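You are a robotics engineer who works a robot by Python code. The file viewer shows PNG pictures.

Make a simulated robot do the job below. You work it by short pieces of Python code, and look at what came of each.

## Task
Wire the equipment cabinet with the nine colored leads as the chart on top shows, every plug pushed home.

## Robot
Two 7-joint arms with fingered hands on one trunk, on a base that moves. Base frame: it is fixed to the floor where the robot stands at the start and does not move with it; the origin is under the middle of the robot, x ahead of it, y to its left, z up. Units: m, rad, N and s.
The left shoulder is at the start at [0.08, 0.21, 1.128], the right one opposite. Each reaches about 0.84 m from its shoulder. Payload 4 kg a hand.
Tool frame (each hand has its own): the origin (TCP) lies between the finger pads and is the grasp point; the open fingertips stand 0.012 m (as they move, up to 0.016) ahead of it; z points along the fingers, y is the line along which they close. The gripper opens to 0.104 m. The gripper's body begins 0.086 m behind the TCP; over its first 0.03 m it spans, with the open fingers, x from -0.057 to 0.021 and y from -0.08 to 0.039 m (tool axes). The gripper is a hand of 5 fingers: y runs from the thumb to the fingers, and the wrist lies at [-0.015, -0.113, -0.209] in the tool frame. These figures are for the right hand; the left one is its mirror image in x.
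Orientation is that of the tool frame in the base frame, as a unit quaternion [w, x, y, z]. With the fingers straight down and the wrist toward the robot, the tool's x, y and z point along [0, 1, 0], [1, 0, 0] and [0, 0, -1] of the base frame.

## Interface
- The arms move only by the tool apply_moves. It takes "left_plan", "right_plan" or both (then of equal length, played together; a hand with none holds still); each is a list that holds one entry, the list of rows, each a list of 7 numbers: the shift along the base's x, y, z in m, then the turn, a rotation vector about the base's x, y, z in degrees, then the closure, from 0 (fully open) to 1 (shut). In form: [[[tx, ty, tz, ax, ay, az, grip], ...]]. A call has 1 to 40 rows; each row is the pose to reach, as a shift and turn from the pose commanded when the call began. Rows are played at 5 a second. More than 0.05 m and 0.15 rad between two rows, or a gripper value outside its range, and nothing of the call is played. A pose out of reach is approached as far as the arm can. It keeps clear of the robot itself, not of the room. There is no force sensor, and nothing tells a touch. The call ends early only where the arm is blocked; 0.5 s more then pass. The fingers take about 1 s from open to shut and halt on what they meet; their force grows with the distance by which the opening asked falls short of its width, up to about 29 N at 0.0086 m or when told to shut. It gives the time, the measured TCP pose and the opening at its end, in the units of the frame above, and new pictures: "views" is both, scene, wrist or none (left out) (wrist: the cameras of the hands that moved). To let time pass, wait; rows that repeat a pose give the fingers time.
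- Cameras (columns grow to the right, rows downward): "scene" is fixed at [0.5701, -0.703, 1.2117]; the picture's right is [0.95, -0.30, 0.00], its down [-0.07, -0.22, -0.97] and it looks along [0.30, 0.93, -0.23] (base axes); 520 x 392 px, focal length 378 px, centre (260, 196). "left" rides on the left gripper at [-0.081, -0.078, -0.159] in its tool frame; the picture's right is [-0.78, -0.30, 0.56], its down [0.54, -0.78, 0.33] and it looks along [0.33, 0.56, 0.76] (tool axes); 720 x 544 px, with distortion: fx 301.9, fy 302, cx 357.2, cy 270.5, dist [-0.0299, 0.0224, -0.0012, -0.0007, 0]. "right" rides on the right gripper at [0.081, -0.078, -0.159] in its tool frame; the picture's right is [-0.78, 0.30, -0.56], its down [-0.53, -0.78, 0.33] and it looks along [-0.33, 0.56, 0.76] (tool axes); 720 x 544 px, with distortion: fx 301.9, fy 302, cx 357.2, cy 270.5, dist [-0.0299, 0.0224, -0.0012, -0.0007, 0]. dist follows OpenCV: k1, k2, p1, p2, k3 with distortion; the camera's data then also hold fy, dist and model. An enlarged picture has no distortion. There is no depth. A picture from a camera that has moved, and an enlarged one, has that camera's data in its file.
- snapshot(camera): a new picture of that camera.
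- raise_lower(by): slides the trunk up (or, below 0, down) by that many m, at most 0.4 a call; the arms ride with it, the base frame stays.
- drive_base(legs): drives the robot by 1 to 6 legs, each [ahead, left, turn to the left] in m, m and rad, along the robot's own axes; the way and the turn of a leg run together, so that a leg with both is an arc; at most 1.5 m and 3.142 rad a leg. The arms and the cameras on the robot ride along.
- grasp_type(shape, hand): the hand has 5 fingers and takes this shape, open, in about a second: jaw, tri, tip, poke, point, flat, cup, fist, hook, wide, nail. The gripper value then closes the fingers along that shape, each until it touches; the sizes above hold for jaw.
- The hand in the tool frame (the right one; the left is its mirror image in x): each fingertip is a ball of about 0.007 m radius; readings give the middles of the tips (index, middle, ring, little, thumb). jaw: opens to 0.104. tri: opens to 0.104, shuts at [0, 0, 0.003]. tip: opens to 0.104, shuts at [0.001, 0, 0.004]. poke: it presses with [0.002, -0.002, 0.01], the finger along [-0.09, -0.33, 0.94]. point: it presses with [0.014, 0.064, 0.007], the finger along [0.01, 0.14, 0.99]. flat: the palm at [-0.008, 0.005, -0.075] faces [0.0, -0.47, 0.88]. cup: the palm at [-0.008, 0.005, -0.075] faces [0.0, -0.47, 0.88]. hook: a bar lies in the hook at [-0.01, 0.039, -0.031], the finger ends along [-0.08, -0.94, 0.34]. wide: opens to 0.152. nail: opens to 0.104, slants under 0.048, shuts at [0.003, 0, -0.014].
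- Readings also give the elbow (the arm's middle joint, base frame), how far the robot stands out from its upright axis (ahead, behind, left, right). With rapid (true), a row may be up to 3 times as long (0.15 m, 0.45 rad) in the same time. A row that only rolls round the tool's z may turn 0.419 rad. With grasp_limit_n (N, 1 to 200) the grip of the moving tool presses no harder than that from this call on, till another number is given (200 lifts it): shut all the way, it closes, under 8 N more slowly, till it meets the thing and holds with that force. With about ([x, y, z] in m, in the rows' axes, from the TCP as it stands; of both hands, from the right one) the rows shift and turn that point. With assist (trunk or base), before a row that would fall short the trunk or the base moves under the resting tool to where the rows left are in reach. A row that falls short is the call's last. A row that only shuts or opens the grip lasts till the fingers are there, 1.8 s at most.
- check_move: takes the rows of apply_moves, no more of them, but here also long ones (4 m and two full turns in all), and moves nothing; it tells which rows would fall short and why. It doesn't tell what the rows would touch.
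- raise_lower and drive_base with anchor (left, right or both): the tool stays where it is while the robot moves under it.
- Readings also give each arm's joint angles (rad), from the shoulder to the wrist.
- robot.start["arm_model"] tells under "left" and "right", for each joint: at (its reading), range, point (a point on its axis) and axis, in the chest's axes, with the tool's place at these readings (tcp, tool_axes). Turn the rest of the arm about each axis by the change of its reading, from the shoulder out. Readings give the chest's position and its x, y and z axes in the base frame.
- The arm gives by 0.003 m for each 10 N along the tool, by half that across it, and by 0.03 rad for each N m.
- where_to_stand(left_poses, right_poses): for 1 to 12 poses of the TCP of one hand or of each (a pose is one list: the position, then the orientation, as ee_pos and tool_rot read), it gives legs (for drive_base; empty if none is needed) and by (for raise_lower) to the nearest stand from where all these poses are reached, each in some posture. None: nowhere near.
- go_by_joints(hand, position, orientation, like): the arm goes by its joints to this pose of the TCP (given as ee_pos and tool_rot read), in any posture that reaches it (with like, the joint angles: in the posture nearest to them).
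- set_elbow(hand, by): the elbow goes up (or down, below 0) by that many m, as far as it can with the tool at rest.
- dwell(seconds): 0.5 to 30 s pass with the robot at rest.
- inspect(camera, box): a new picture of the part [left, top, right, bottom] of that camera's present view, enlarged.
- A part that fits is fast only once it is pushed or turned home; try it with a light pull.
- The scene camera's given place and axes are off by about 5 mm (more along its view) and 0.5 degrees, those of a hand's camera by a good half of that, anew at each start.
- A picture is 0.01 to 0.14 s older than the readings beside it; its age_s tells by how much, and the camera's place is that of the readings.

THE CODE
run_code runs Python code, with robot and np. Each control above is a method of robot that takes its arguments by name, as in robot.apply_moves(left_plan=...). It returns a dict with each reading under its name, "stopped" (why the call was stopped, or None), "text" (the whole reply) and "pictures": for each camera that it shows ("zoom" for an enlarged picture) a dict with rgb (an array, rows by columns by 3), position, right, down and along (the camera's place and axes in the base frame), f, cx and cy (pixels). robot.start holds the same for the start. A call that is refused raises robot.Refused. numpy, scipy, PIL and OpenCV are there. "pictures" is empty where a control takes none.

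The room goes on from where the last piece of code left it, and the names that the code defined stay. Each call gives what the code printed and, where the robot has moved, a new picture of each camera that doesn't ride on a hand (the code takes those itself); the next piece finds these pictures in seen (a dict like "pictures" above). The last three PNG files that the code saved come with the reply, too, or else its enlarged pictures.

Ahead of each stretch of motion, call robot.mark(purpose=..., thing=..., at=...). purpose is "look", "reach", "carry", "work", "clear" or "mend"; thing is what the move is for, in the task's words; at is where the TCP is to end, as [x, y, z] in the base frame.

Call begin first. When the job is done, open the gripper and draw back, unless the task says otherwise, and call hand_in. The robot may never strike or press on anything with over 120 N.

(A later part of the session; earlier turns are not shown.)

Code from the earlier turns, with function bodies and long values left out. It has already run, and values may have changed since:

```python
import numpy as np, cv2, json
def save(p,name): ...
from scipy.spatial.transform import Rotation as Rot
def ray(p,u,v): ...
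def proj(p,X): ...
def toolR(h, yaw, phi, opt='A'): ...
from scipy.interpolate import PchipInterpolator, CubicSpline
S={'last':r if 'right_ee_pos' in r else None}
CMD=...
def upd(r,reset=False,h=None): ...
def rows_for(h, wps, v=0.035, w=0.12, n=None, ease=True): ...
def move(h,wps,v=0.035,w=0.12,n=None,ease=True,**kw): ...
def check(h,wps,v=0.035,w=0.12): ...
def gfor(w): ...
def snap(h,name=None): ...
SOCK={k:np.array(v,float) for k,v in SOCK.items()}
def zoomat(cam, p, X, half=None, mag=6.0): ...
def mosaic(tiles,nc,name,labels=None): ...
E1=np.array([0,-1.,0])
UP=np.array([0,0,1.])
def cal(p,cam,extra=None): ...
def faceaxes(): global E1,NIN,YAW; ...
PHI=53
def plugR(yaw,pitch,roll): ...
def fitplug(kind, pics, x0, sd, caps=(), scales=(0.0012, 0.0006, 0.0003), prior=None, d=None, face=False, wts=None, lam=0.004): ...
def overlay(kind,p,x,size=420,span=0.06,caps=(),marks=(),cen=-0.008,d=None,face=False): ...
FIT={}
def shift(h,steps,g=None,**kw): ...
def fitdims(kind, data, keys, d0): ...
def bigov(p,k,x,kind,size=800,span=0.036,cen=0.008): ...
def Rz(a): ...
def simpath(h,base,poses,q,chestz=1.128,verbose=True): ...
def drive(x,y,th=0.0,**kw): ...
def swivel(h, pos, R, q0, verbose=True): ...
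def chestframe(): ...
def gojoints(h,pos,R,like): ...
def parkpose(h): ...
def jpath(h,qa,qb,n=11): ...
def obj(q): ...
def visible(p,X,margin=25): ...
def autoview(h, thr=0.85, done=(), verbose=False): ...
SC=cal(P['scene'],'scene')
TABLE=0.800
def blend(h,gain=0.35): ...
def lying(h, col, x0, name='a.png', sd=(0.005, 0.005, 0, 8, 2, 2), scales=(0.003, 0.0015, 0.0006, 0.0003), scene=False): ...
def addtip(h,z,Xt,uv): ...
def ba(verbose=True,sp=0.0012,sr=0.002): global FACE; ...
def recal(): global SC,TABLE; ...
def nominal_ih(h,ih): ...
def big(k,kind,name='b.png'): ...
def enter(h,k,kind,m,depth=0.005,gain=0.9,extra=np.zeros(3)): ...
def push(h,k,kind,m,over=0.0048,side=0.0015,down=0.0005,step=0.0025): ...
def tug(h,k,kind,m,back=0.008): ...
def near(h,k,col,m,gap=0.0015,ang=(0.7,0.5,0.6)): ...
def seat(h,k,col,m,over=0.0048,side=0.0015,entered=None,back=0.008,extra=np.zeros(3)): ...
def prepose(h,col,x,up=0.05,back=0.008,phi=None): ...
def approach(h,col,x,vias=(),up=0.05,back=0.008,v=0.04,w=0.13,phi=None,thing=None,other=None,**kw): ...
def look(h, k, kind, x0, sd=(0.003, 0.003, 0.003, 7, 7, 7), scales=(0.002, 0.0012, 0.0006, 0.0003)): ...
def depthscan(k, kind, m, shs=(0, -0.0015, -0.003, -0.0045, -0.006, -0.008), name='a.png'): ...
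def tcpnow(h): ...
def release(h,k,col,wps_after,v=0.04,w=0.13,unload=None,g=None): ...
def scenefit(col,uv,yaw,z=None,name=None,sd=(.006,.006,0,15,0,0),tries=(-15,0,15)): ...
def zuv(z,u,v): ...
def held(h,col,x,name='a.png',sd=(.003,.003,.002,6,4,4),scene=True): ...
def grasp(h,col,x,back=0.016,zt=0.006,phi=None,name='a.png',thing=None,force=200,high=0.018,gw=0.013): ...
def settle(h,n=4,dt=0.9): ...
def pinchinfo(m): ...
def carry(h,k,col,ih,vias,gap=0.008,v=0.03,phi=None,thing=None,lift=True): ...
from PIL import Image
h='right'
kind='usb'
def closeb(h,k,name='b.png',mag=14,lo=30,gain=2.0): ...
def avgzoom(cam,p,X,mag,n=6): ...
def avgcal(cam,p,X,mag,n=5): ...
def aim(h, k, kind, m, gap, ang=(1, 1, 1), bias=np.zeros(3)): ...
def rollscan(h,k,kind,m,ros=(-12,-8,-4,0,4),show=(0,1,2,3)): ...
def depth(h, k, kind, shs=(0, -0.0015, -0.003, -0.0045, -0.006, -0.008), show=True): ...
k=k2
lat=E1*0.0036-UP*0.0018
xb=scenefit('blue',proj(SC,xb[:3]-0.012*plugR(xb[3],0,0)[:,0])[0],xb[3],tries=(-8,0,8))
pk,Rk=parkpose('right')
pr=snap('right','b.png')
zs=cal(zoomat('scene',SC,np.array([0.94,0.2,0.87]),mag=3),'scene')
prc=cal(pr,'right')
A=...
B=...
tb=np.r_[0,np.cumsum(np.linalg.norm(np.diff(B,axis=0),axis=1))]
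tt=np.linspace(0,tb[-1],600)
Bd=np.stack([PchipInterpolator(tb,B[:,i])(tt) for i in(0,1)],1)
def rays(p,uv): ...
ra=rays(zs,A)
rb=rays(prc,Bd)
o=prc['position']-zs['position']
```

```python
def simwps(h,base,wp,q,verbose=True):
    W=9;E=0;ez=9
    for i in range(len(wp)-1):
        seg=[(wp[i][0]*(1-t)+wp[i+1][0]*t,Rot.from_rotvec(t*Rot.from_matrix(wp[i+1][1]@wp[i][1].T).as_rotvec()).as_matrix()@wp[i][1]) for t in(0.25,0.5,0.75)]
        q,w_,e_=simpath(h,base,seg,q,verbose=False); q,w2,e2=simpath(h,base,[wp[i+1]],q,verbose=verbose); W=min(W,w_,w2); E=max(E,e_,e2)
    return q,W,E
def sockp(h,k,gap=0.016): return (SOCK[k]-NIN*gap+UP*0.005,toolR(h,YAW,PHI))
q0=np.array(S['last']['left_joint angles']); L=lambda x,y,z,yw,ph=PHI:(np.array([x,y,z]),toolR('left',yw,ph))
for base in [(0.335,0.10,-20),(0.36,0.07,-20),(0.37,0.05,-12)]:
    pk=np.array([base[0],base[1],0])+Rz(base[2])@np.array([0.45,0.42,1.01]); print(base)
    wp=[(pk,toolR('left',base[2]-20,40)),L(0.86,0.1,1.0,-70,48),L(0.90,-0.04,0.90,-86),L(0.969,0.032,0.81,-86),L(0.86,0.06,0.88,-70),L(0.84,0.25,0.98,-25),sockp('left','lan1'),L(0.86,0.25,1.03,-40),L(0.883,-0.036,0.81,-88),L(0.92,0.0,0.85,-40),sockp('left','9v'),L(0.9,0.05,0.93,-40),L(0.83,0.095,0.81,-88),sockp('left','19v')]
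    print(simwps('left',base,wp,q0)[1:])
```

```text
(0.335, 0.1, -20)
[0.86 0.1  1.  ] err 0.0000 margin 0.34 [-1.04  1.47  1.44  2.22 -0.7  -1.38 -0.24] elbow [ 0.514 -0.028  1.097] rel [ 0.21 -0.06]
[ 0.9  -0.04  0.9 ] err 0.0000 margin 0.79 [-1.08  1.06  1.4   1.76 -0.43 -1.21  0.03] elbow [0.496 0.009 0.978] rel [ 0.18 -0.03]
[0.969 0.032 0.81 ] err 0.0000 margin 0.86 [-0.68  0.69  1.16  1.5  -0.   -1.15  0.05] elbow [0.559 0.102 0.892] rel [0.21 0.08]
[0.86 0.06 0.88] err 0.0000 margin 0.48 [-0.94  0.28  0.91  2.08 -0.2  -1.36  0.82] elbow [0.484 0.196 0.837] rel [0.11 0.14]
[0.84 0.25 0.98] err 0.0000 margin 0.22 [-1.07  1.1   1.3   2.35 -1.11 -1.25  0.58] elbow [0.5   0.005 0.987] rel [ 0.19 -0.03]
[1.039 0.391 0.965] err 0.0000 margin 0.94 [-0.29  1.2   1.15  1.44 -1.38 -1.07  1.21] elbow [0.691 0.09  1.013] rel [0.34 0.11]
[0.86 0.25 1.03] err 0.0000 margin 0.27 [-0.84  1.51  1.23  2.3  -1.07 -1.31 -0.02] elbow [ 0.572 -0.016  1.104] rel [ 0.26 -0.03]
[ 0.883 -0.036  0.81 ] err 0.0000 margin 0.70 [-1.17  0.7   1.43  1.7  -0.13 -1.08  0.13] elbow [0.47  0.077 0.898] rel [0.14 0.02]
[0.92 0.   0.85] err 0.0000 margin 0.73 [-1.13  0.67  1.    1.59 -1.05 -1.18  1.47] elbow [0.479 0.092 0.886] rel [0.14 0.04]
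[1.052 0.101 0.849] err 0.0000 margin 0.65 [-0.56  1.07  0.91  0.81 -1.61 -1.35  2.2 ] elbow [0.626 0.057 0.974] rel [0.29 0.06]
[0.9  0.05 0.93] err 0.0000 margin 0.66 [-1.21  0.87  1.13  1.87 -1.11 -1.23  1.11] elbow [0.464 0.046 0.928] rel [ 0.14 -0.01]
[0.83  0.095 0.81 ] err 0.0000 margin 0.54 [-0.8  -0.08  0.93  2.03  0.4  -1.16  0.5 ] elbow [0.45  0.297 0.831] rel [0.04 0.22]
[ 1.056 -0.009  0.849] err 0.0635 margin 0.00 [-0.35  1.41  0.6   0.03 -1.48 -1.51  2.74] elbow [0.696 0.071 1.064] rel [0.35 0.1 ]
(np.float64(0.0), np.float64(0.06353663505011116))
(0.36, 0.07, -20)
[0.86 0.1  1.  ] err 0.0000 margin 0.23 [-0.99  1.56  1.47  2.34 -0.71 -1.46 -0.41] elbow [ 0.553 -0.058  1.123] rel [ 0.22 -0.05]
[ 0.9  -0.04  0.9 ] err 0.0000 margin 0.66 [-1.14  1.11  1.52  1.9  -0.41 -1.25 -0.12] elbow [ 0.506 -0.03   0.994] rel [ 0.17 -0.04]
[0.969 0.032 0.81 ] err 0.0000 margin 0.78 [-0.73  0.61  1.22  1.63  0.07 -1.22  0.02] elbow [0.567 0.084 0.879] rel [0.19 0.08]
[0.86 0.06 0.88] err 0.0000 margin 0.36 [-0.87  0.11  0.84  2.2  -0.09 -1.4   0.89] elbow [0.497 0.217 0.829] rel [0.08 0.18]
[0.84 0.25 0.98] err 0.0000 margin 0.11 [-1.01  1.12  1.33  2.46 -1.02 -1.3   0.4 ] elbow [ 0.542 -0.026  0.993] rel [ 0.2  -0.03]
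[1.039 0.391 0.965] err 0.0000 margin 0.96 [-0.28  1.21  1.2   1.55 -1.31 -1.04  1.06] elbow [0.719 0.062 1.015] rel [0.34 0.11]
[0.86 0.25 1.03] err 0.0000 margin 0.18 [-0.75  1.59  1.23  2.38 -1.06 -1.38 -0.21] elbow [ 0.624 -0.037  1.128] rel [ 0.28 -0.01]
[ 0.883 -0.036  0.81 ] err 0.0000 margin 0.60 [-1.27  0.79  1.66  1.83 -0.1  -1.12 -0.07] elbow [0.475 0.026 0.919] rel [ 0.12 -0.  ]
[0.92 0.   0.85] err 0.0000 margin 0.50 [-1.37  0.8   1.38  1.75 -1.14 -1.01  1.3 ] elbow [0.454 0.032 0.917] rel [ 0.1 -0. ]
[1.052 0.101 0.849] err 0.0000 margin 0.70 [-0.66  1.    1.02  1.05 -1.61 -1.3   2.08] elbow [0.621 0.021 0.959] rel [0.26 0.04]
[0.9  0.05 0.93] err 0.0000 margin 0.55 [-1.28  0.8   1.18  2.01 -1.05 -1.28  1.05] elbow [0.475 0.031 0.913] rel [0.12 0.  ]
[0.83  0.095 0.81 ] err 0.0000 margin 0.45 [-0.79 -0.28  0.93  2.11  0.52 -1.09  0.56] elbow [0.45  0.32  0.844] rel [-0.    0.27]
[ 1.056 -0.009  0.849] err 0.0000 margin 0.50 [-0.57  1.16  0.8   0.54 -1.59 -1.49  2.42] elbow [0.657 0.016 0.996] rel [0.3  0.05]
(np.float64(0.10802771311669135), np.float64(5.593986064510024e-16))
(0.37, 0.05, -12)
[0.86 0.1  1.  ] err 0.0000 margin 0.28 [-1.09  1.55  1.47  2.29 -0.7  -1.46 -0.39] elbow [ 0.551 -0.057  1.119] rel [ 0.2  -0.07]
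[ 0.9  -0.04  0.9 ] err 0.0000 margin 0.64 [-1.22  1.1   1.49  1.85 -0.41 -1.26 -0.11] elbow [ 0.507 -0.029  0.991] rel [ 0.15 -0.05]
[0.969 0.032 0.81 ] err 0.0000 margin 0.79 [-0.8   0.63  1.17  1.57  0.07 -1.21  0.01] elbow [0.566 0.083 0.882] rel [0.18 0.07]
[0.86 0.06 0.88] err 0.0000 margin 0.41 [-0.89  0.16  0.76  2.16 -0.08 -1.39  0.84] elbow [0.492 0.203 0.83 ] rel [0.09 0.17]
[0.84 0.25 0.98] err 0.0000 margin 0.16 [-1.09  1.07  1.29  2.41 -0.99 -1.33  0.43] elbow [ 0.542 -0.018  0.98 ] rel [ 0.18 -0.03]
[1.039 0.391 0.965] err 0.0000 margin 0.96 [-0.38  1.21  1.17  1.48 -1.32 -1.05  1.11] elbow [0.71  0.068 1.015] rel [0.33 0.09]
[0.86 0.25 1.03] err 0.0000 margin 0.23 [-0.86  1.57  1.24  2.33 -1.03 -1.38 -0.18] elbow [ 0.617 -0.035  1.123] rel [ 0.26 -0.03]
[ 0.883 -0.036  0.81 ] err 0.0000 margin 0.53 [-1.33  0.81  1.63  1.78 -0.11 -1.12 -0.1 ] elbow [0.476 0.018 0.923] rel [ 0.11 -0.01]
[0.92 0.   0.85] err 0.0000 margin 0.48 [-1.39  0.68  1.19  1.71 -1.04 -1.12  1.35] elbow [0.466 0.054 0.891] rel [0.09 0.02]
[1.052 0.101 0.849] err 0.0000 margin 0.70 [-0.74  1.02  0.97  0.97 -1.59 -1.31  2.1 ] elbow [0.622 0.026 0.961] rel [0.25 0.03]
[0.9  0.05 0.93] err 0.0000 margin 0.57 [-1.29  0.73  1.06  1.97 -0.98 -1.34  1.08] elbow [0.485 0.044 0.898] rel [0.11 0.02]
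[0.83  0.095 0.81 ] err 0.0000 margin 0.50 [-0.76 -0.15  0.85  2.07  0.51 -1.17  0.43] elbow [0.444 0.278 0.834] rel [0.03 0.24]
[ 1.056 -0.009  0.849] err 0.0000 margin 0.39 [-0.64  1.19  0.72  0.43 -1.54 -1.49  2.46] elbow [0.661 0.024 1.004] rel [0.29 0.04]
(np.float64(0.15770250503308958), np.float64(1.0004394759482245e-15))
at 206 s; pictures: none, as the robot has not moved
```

```python
robot.mark(purpose='reach',thing='blue lead plug',at=[float(a) for a in xb[:3]-0.016*plugR(xb[3],0,0)[:,0]])
r=drive(0.355,0.075,np.radians(-19))
r=robot.grasp_type(shape='tip',hand='left'); upd(r); CMD['left']['g']=0
print(r['left_ee_pos'],r['left_joint angles'],r['left_elbow'],r['right_ee_pos'],r['right_elbow'])
h='left'; col='blue'; kind='net'; g=gfor(0.029)
a=plugR(xb[3],0,0)[:,0]; G=xb[:3]-0.016*a; Rg=toolR(h,xb[3],PHI); pre=G+a*0.002-Rg[:,1]*0.008; pre[2]=TABLE+0.034
wps=[(np.array([0.865,0.09,0.985]),toolR(h,-68,48),g),(np.array([0.895,-0.035,0.90]),toolR(h,-84,PHI),g),(np.array([0.935,-0.02,0.845]),Rg,g),(pre,Rg,g)]
rr=check(h,wps,v=0.04,w=0.13); print(len(rows_for(h,wps,v=0.04,w=0.13)))
```

```text
base [0.3529, 0.0804, -0.346] None
[0.9187, 0.3176, 1.0096] [-0.358, 1.567, 1.546, 2.215, -0.555, -1.463, -0.374] [0.7157, 0.0417, 1.125] [0.633, -0.4674, 1.0092] [0.5396, -0.1925, 0.8956]
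every row is in reach
left fingertips at the last pose, as now bent (base frame): [[1.019, 0.033, 0.832], [0.955, 0.066, 0.865], [0.951, 0.083, 0.862], [0.949, 0.095, 0.86], [0.903, 0.025, 0.832]]
15
at 210 s; pictures: scene
```

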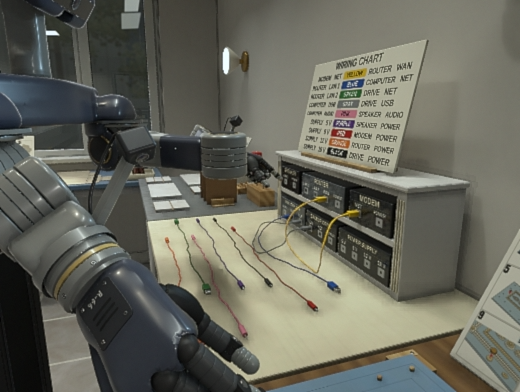

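```python
r=move(h,wps,v=0.04,w=0.13)
x1=lying(h,col,xb,sd=(.003,.004,0,5,2,2))
save(S['ly']['p'],'b.png')
z=zoomat('scene',SC,xb[:3]+[0,0.05,0.06],mag=3); save(z,'c.png')
```

```text
left t 213.4 stopped None pos [0.9617 0.0305 0.8325] pos-cmd mm [ 0.5  1.3 -1. ] rot deg [ 0.22  0.27 -0.01] w 0.0293
   tips [-0.0002, 0.0223, 0.0038] [0.0, -0.0219, 0.003] q [-0.813, 1.147, 1.693, 1.662, -0.283, -1.204, -0.454] elbow [0.5901, -0.0082, 1.0055] chest [0.3552, 0.0775, 1.1265]
   > left joints allow a turn about the tool's z of: [3.142, -2.967]
blue lying [  0.9717   0.0141   0.8059 -81.3127  -1.8878  -0.8288] fit 1.12 moved [ 1.6 -1.7  0. ]
at 213 s; pictures: scene, a.png, b.png, c.png
```

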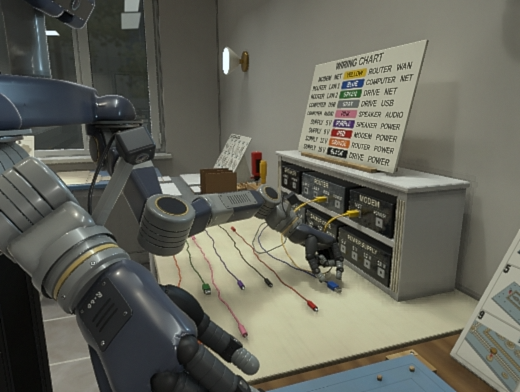

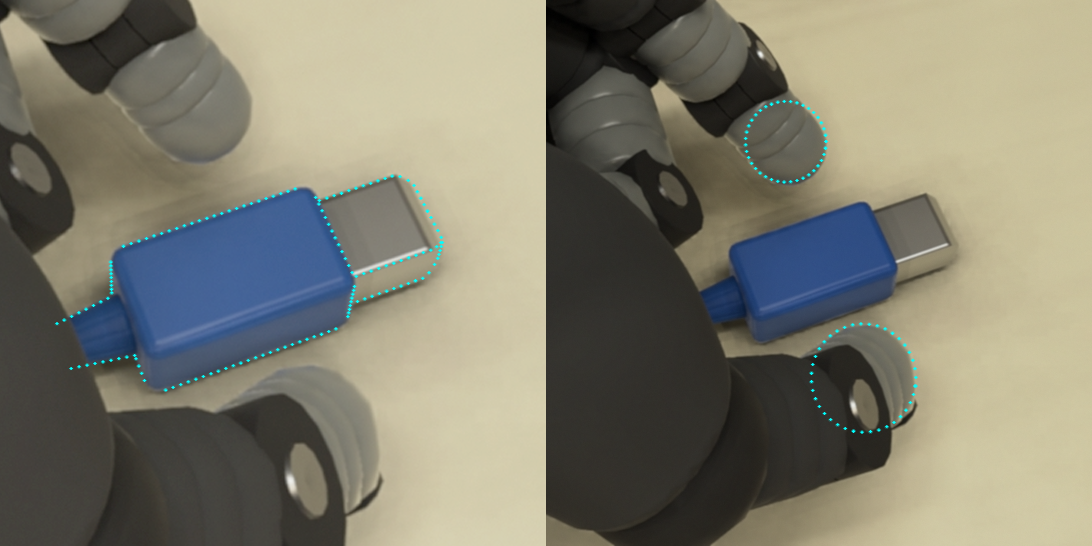

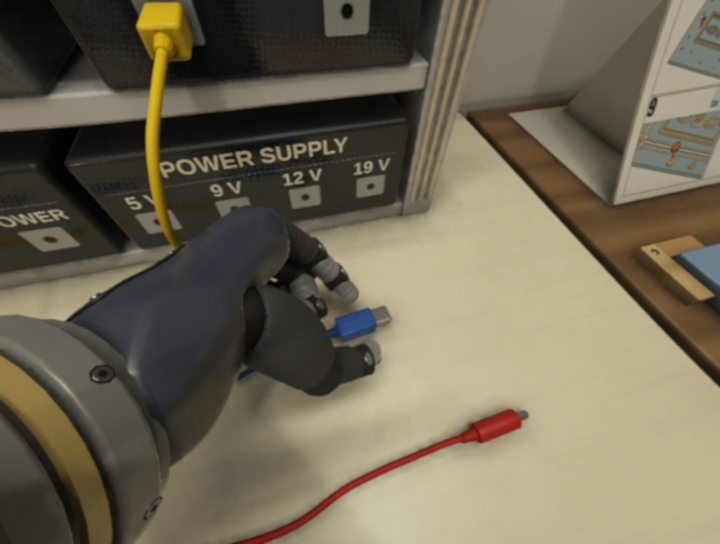

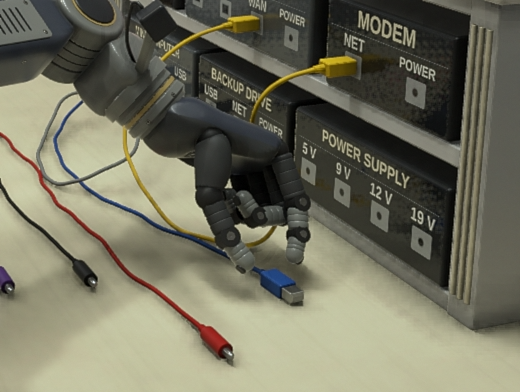

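```python
pc=cal(S['ly']['p'],h); offl=CMD[h]['p']-np.array(S['last'][h+'_ee_pos'])
zr=cal(zoomat(h,pc,np.array([0.883,-0.036,0.806]),mag=6),h); zr['position']=zr['position']+offl
zrs=cal(zoomat('scene',SC,np.array([0.883,-0.036,0.806]),mag=6),'scene'); save(zr,'b.png'); save(zrs,'c.png')
x1[3]=-82.5
IH=grasp(h,col,x1,back=0.017,zt=0.0065,high=0.012,force=200)
```

```text
left t 216.0 stopped None pos [0.9699 0.0329 0.8108] pos-cmd mm [0.7 0.2 2.5] rot deg [ 0.14 -0.19  0.09] w 0.0158
   tips [-0.0001, 0.0108, 0.0017] [-0.0017, -0.0128, 0.0014] q [-0.827, 1.119, 1.745, 1.62, -0.243, -1.093, -0.445] elbow [0.5868, -0.007, 0.9999] chest [0.3532, 0.0791, 1.127]
   > left joints allow a turn about the tool's z of: [3.142, -2.967]
held [  0.9726   0.0126   0.8049 -78.9733  -3.0971  -2.0649] fit 1.10 in hand [-0.0115  0.0013  0.0164] pinch in plug axes [-17.8  -1.5   4.5]
at 216 s; pictures: scene, b.png, c.png, a.png
```

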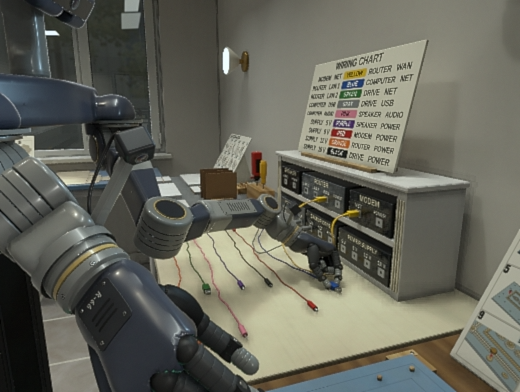

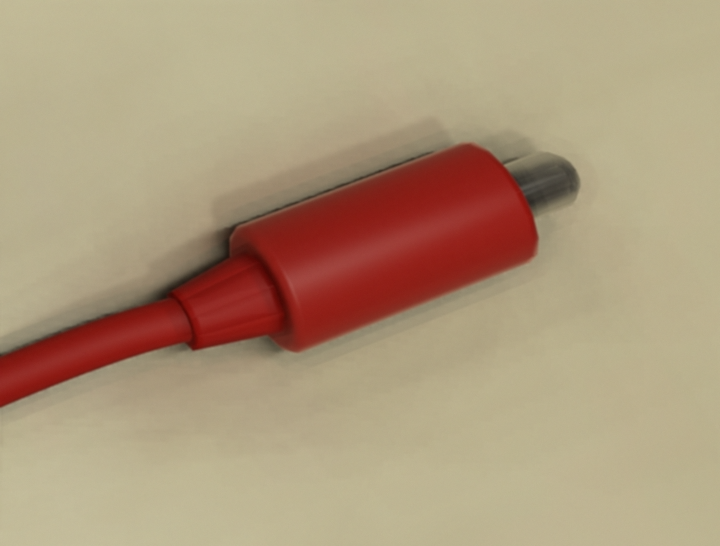

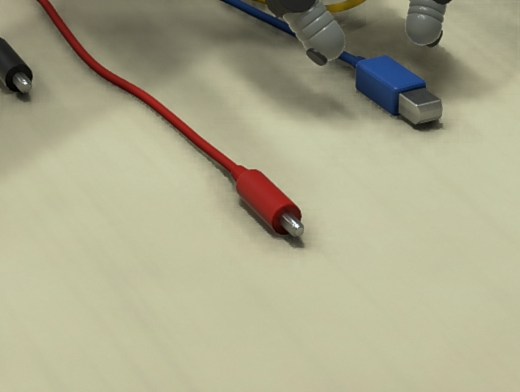

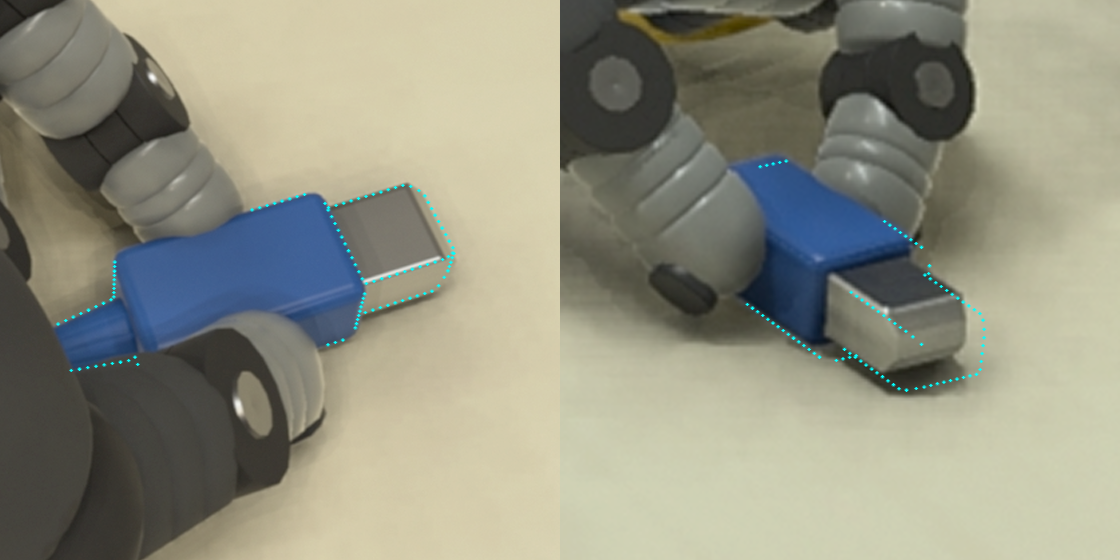

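```python
k='lan1'
m=carry(h,k,col,IH,[((0.935,0.028,0.84),-80),((0.89,0.09,0.92),-60),((0.90,0.22,0.985),-30),((0.965,0.36,0.98),-3)],v=0.035)
save(S['m']['p'],'b.png')
```

```text
left t 220.3 stopped None pos [1.0159 0.3882 0.9678] pos-cmd mm [1.2 0.3 1.3] rot deg [-0.08  0.02  0.28] w 0.0083
   tips [-0.0008, 0.0127, 0.004] [-0.0007, -0.0129, 0.0031] q [-0.421, 1.541, 1.559, 1.635, -1.628, -0.709, 1.012] elbow [0.7035, 0.0293, 1.1182] chest [0.3552, 0.0783, 1.129]
   > left joints allow a turn about the tool's z of: [0.175, -2.443]
reg 0.83 shift [0.2 0.6 0.4] fit 1.78 tip-socket mm: in -8.3 right 1.9 up 0.6 | shoulder in -21.9 | yaw -0.3 pitch -1.3 roll -1.4 | vs expected [ 0.4 -1.3 -0.4]
  pinch in plug axes [-16.7  -0.3   3.8]
at 220 s; pictures: scene, a.png, b.png
```

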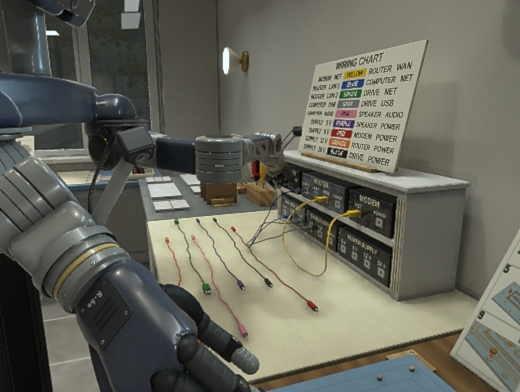

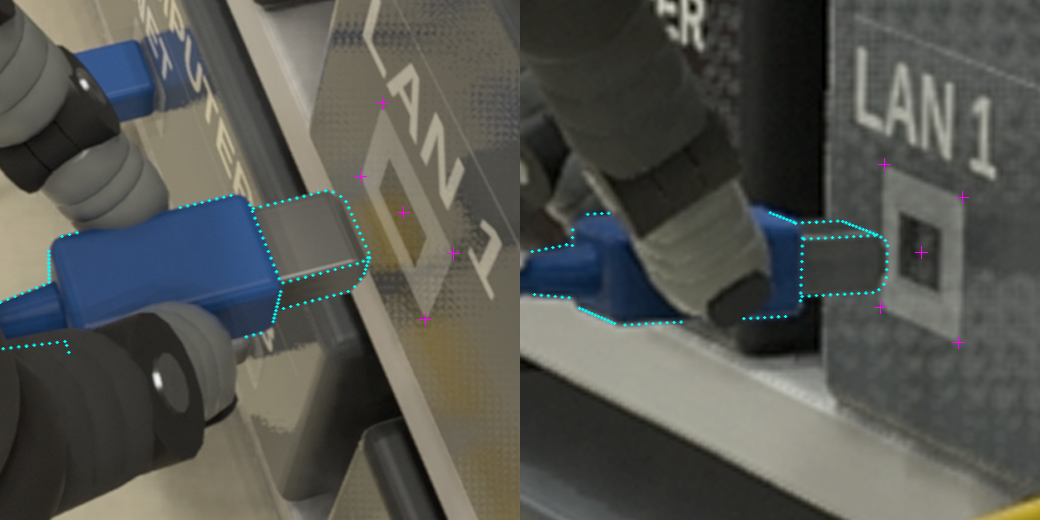

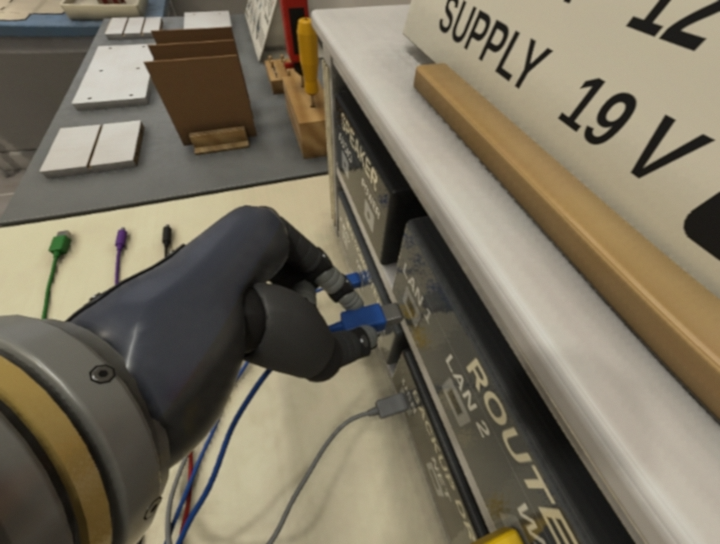

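```python
m=near(h,k,col,m,gap=0.0015,ang=(0.5,0.5,0.6)); pinchinfo(m); big(k,kind)
z=zoomat('scene',SC,np.array([0.92,0.38,0.87]),mag=4); save(z,'c.png')
```

```text
align dT mm [ 6.6  2.  -0.9] turn [ 0.9 -0.6  0.1]
left t 221.3 stopped None pos [1.0217 0.3903 0.9653] pos-cmd mm [-0.   0.3 -0.7] rot deg [-0.26  0.05  0.01] w 0.0083
   tips [-0.0008, 0.0127, 0.004] [-0.0007, -0.0129, 0.0031] q [-0.41, 1.524, 1.555, 1.616, -1.623, -0.696, 1.03] elbow [0.7035, 0.0294, 1.1149] chest [0.3554, 0.0784, 1.129]
   > left joints allow a turn about the tool's z of: [0.175, -2.443]
reg 0.83 shift [-0.2 -0.7 -0.4] fit 1.78 tip-socket mm: in -2.0 right 0.1 up -0.4 | shoulder in -15.6 | yaw -0.5 pitch -0.4 roll -1.4 | vs expected [-0.1 -0.2  0.5]
  pinch in plug axes [-16.6  -0.1   3.4]
at 221 s; pictures: scene, a.png, b.png, c.png
```

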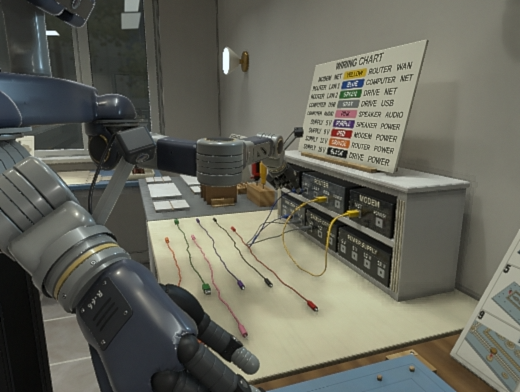

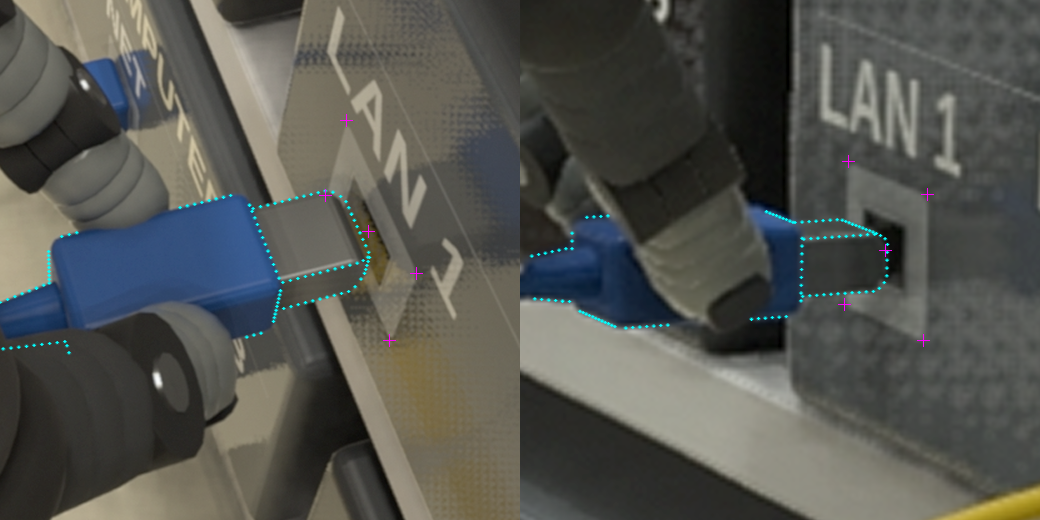

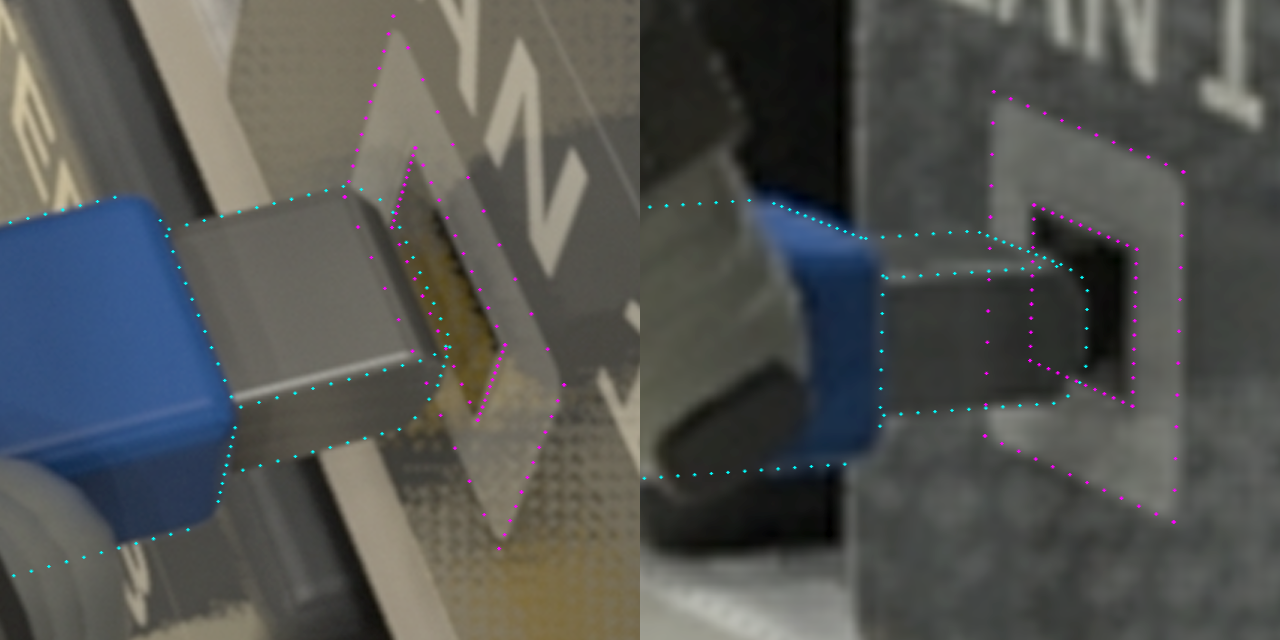

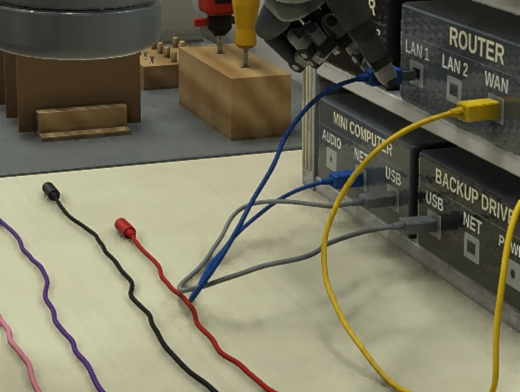

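```python
m=enter(h,k,kind,m,depth=0.006); pinchinfo(m); d=m['d']
if d@NIN>0.002 and abs(d@E1)<0.0012 and abs(d[2])<0.0012:
    m=push(h,k,kind,m,over=0.0055,side=0.003,down=-0.0005); m=depth(h,k,kind)
else: closeb(h,k)
```

```text
left t 222.7 stopped None pos [1.0276 0.3915 0.9663] pos-cmd mm [-2.1  1.1  0. ] rot deg [-0.23  0.09  0.27] w 0.0088
   tips [-0.0047, 0.0123, 0.0049] [-0.001, -0.0123, 0.0027] q [-0.393, 1.518, 1.545, 1.585, -1.639, -0.709, 1.054] elbow [0.7076, 0.0319, 1.1155] chest [0.3549, 0.0791, 1.1297]
   > left joints allow a turn about the tool's z of: [0.175, -2.269]
reg 0.79 shift [0.4 1.8 1. ] fit 1.73 tip-socket mm: in 4.6 right 0.2 up 0.0 | shoulder in -9.0 | yaw -1.6 pitch -1.6 roll -0.9 | vs expected [-0.8 -0.7  0.5]
  pinch in plug axes [-14.    0.3   3.7]
left t 224.7 stopped None pos [1.0378 0.3894 0.9673] pos-cmd mm [-6.1  1.4  0.5] rot deg [-0.16  0.05  0.41] w 0.0078
   tips [-0.0012, 0.0122, 0.0042] [-0.0003, -0.0121, 0.0016] q [-0.37, 1.503, 1.527, 1.529, -1.667, -0.73, 1.11] elbow [0.7113, 0.0364, 1.1063] chest [0.3551, 0.0785, 1.1297]
   > left joints allow a turn about the tool's z of: [0.175, -2.269]
reg 0.56 shift [-1.4  0.4 -0.2] fit 1.72 tip-socket mm: in 12.9 right 0.5 up 0.7 | shoulder in -0.7 | yaw -2.8 pitch 0.2 roll 1.3 | vs expected [-0.8  0.3  0.4]
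reg 0.55 shift [-1.4  0.4 -0.2]
depth scan [('-0.7', '1.73'), ('-0.7', '1.73'), ('-0.7', '1.72'), ('-0.8', '1.68'), ('-0.8', '1.48'), ('-6.4', '1.00')]
  shoulder in -0.7 right -0.2 up 0.6 yaw -2.6 pitch -0.3 roll 2.0 pinch in plug axes [-15.3  -0.3   3.2]
at 225 s; pictures: scene, a.png, b.png
```

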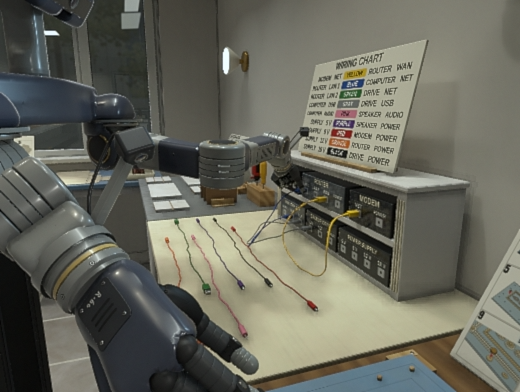

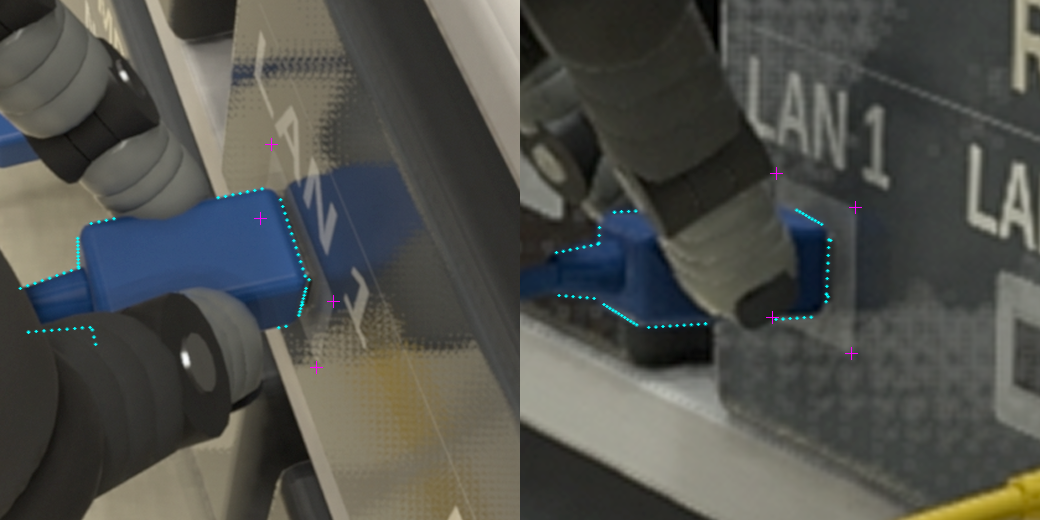

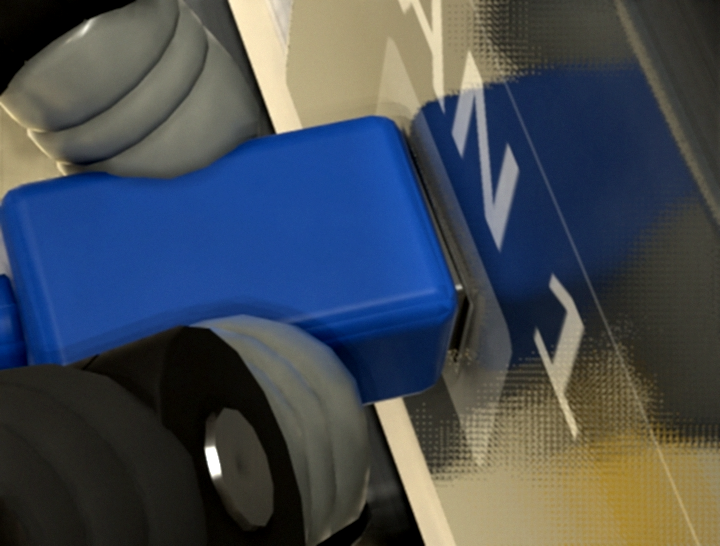

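```python
r=shift(h,[E1*0.0012,E1*0.0022+NIN*0.001,E1*0.0026+NIN*0.002]); S['lat']=S['lat']+E1*0.0026
m=depth(h,k,kind,shs=(0,-0.0015,-0.003))
```

```text
left t 225.5 stopped None pos [1.0399 0.3897 0.9676] pos-cmd mm [-6.1  4.2  0.8] rot deg [-0.13  0.42  0.67] w 0.0078
   tips [-0.0012, 0.0122, 0.0042] [-0.0002, -0.011, 0.0021] q [-0.372, 1.497, 1.522, 1.52, -1.677, -0.738, 1.127] elbow [0.7111, 0.0403, 1.1062] chest [0.3547, 0.0788, 1.1297]
   > left joints allow a turn about the tool's z of: [0.349, -2.269]
reg 0.61 shift [-1.2  0.2 -0.2]
depth scan [('-0.2', '1.70'), ('-0.2', '1.68'), ('-0.2', '1.67')]
  shoulder in -0.2 right 0.1 up 0.5 yaw -0.3 pitch -0.6 roll 0.5 pinch in plug axes [-15.7  -0.9   4.7]
at 226 s; pictures: scene, a.png, b.png
```

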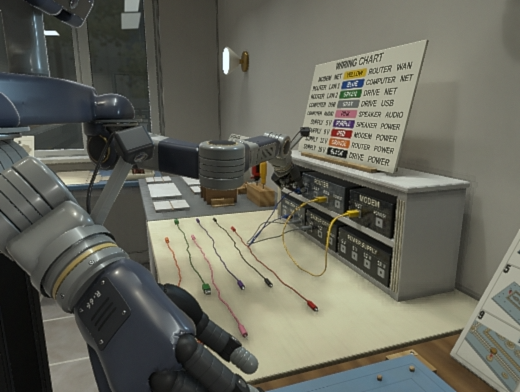

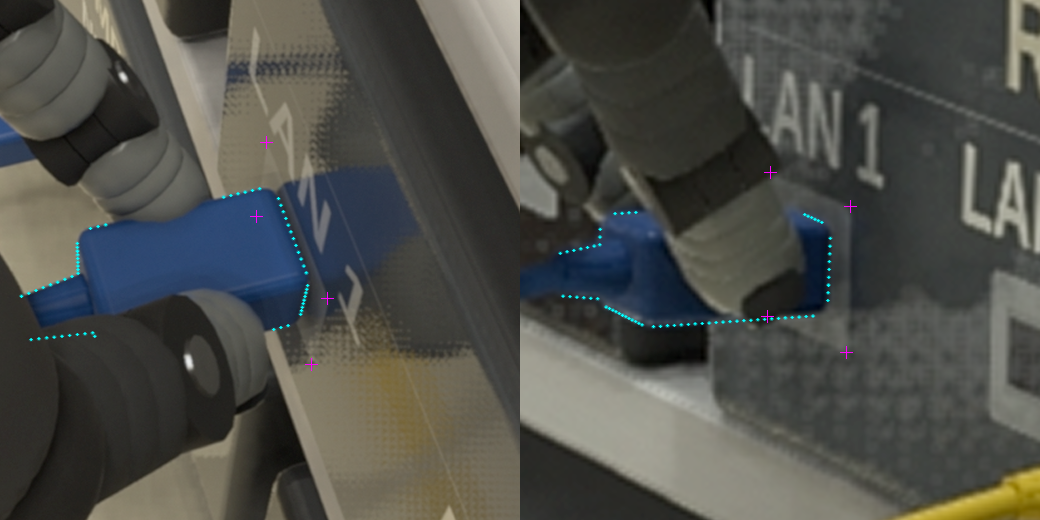

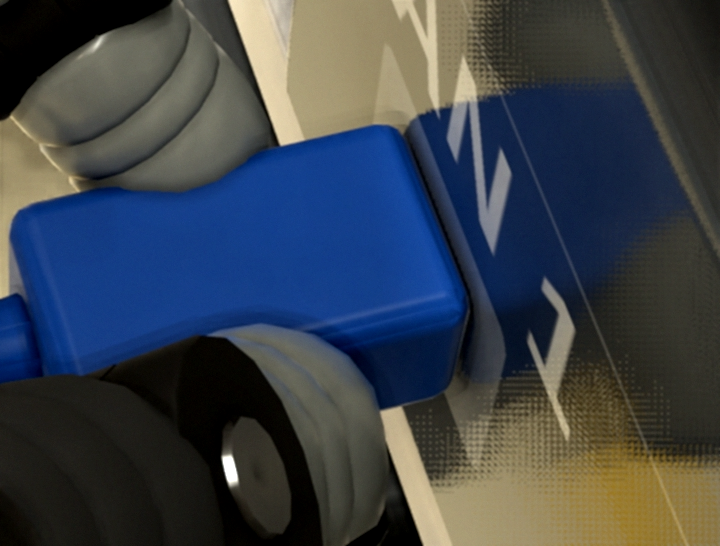

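```python
lat=-E1*0.0048-UP*0.0005
r=shift(h,[lat*0.45-NIN*0.003,lat*0.85-NIN*0.0065,lat*1.15-NIN*0.0095])
m=depth(h,k,kind,shs=(0,-0.0015,-0.003))
pc=cal(m['p'],h); pc['position']=pc['position']+S['off']
def seen_in(k,kind,h=None,pc=None,mag=5,x0=None):
    pics=[cal(zoomat('scene',SC,SOCK[k]-NIN*0.012,mag=6),'scene')]
    if h: z=cal(zoomat(h,pc,SOCK[k]-NIN*0.012,mag=mag),h); z['position']=z['position']+S['off']; pics=[z]+pics
    x,sc=fitplug(kind,pics,np.r_[SOCK[k]-NIN*0.0005,YAW,0,0] if x0 is None else x0,(.001,.001,.001,5,5,3 if kind in('net','usb') else 0),face=True,scales=(0.0006,0.0003),lam=0.002); d=x[:3]-SOCK[k]
    print(k,'fit %.2f in %.1f right %.1f up %.1f yaw %.1f pitch %.1f roll %.1f'%(sc,d@NIN*1e3,d@E1*1e3,d[2]*1e3,x[3]-YAW,x[4],x[5]))
    return x,[overlay(kind,z,x,size=450,span=0.06,face=True,cen=-0.01) for z in pics]
print(proj(pc,SOCK['wan']))
xw,t1=seen_in('wan','net'); xm,t2=seen_in('mo_net','net'); mosaic(t1+t2,2,'c.png')
```

```text
left t 227.3 stopped None pos [1.0356 0.3904 0.9662] pos-cmd mm [-0.7 -0.2 -0. ] rot deg [-0.11 -0.05 -0.06] w 0.009
   tips [-0.001, 0.0114, 0.0038] [-0.0025, -0.014, 0.0028] q [-0.377, 1.522, 1.545, 1.557, -1.648, -0.707, 1.066] elbow [0.7102, 0.0384, 1.111] chest [0.3569, 0.0783, 1.128]
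   > left joints allow a turn about the tool's z of: [0.175, -2.269]
reg 0.68 shift [0.5 0.2 0.3]
depth scan [('-0.4', '1.73'), ('-0.4', '1.72'), ('-0.4', '1.70')]
  shoulder in -0.4 right 0.5 up 0.6 yaw 0.1 pitch 0.7 roll -0.1 pinch in plug axes [-16.5  -0.3   3.3]
[[489.1501 575.6673]]
wan fit 1.14 in -0.7 right -0.1 up 0.2 yaw 0.3 pitch 1.4 roll -0.5
mo_net fit 1.22 in -0.7 right -0.1 up 0.1 yaw -0.5 pitch 0.9 roll 1.3
at 227 s; pictures: scene, a.png, b.png, c.png
```

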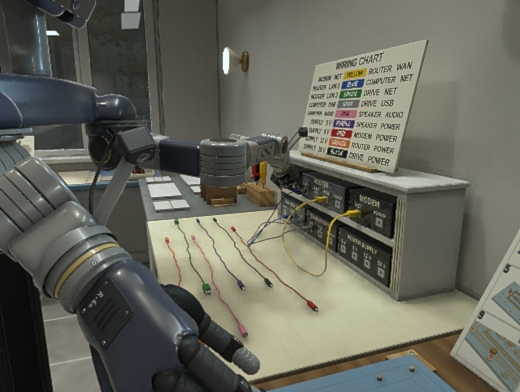

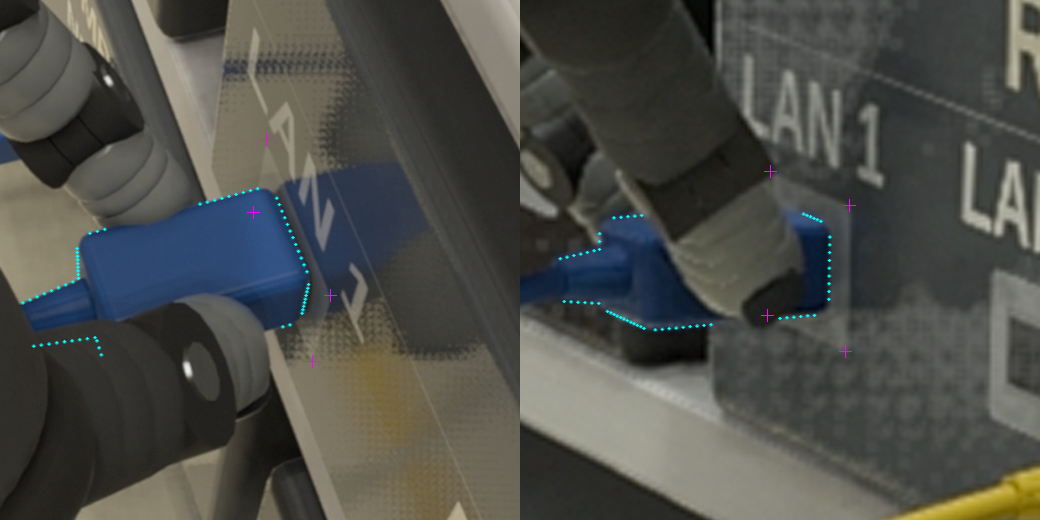

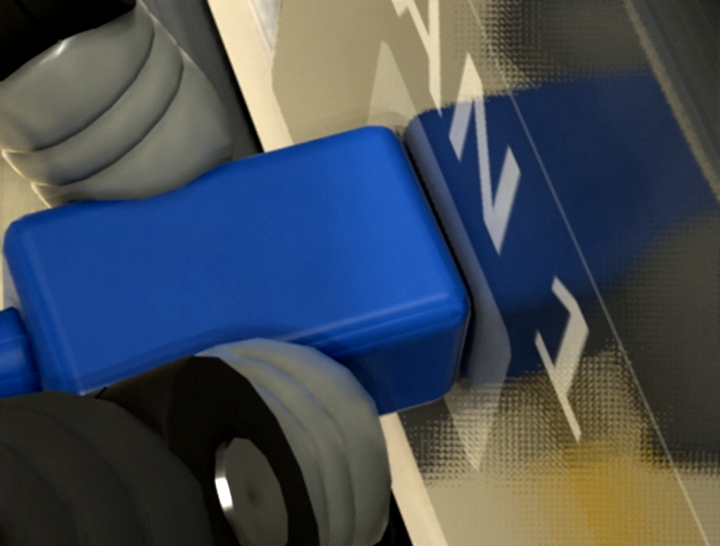

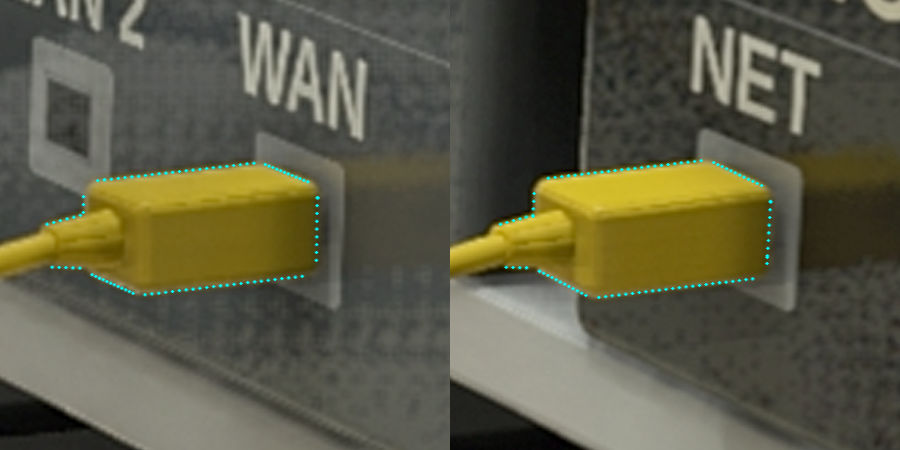

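```python
xr=scenefit('red',proj(SC,np.array([0.883,-0.036,0.806]))[0],-88)
x,sc=fitplug('power',[zr,zrs],xr,(.004,.004,.002,6,3,0),scales=(0.002,0.001,0.0005,0.0003)); print(x,sc)
mosaic([overlay('power',z,x,size=600,span=0.055) for z in(zr,zrs)],2,'a.png')
```

```text
red [  0.8853  -0.0538   0.8055 -85.8239   0.       0.    ] 1.02
[  0.8859  -0.0552   0.8051 -85.9358  -0.2101   0.    ] 2.2179652973681354
at 227 s; pictures: a.png
```

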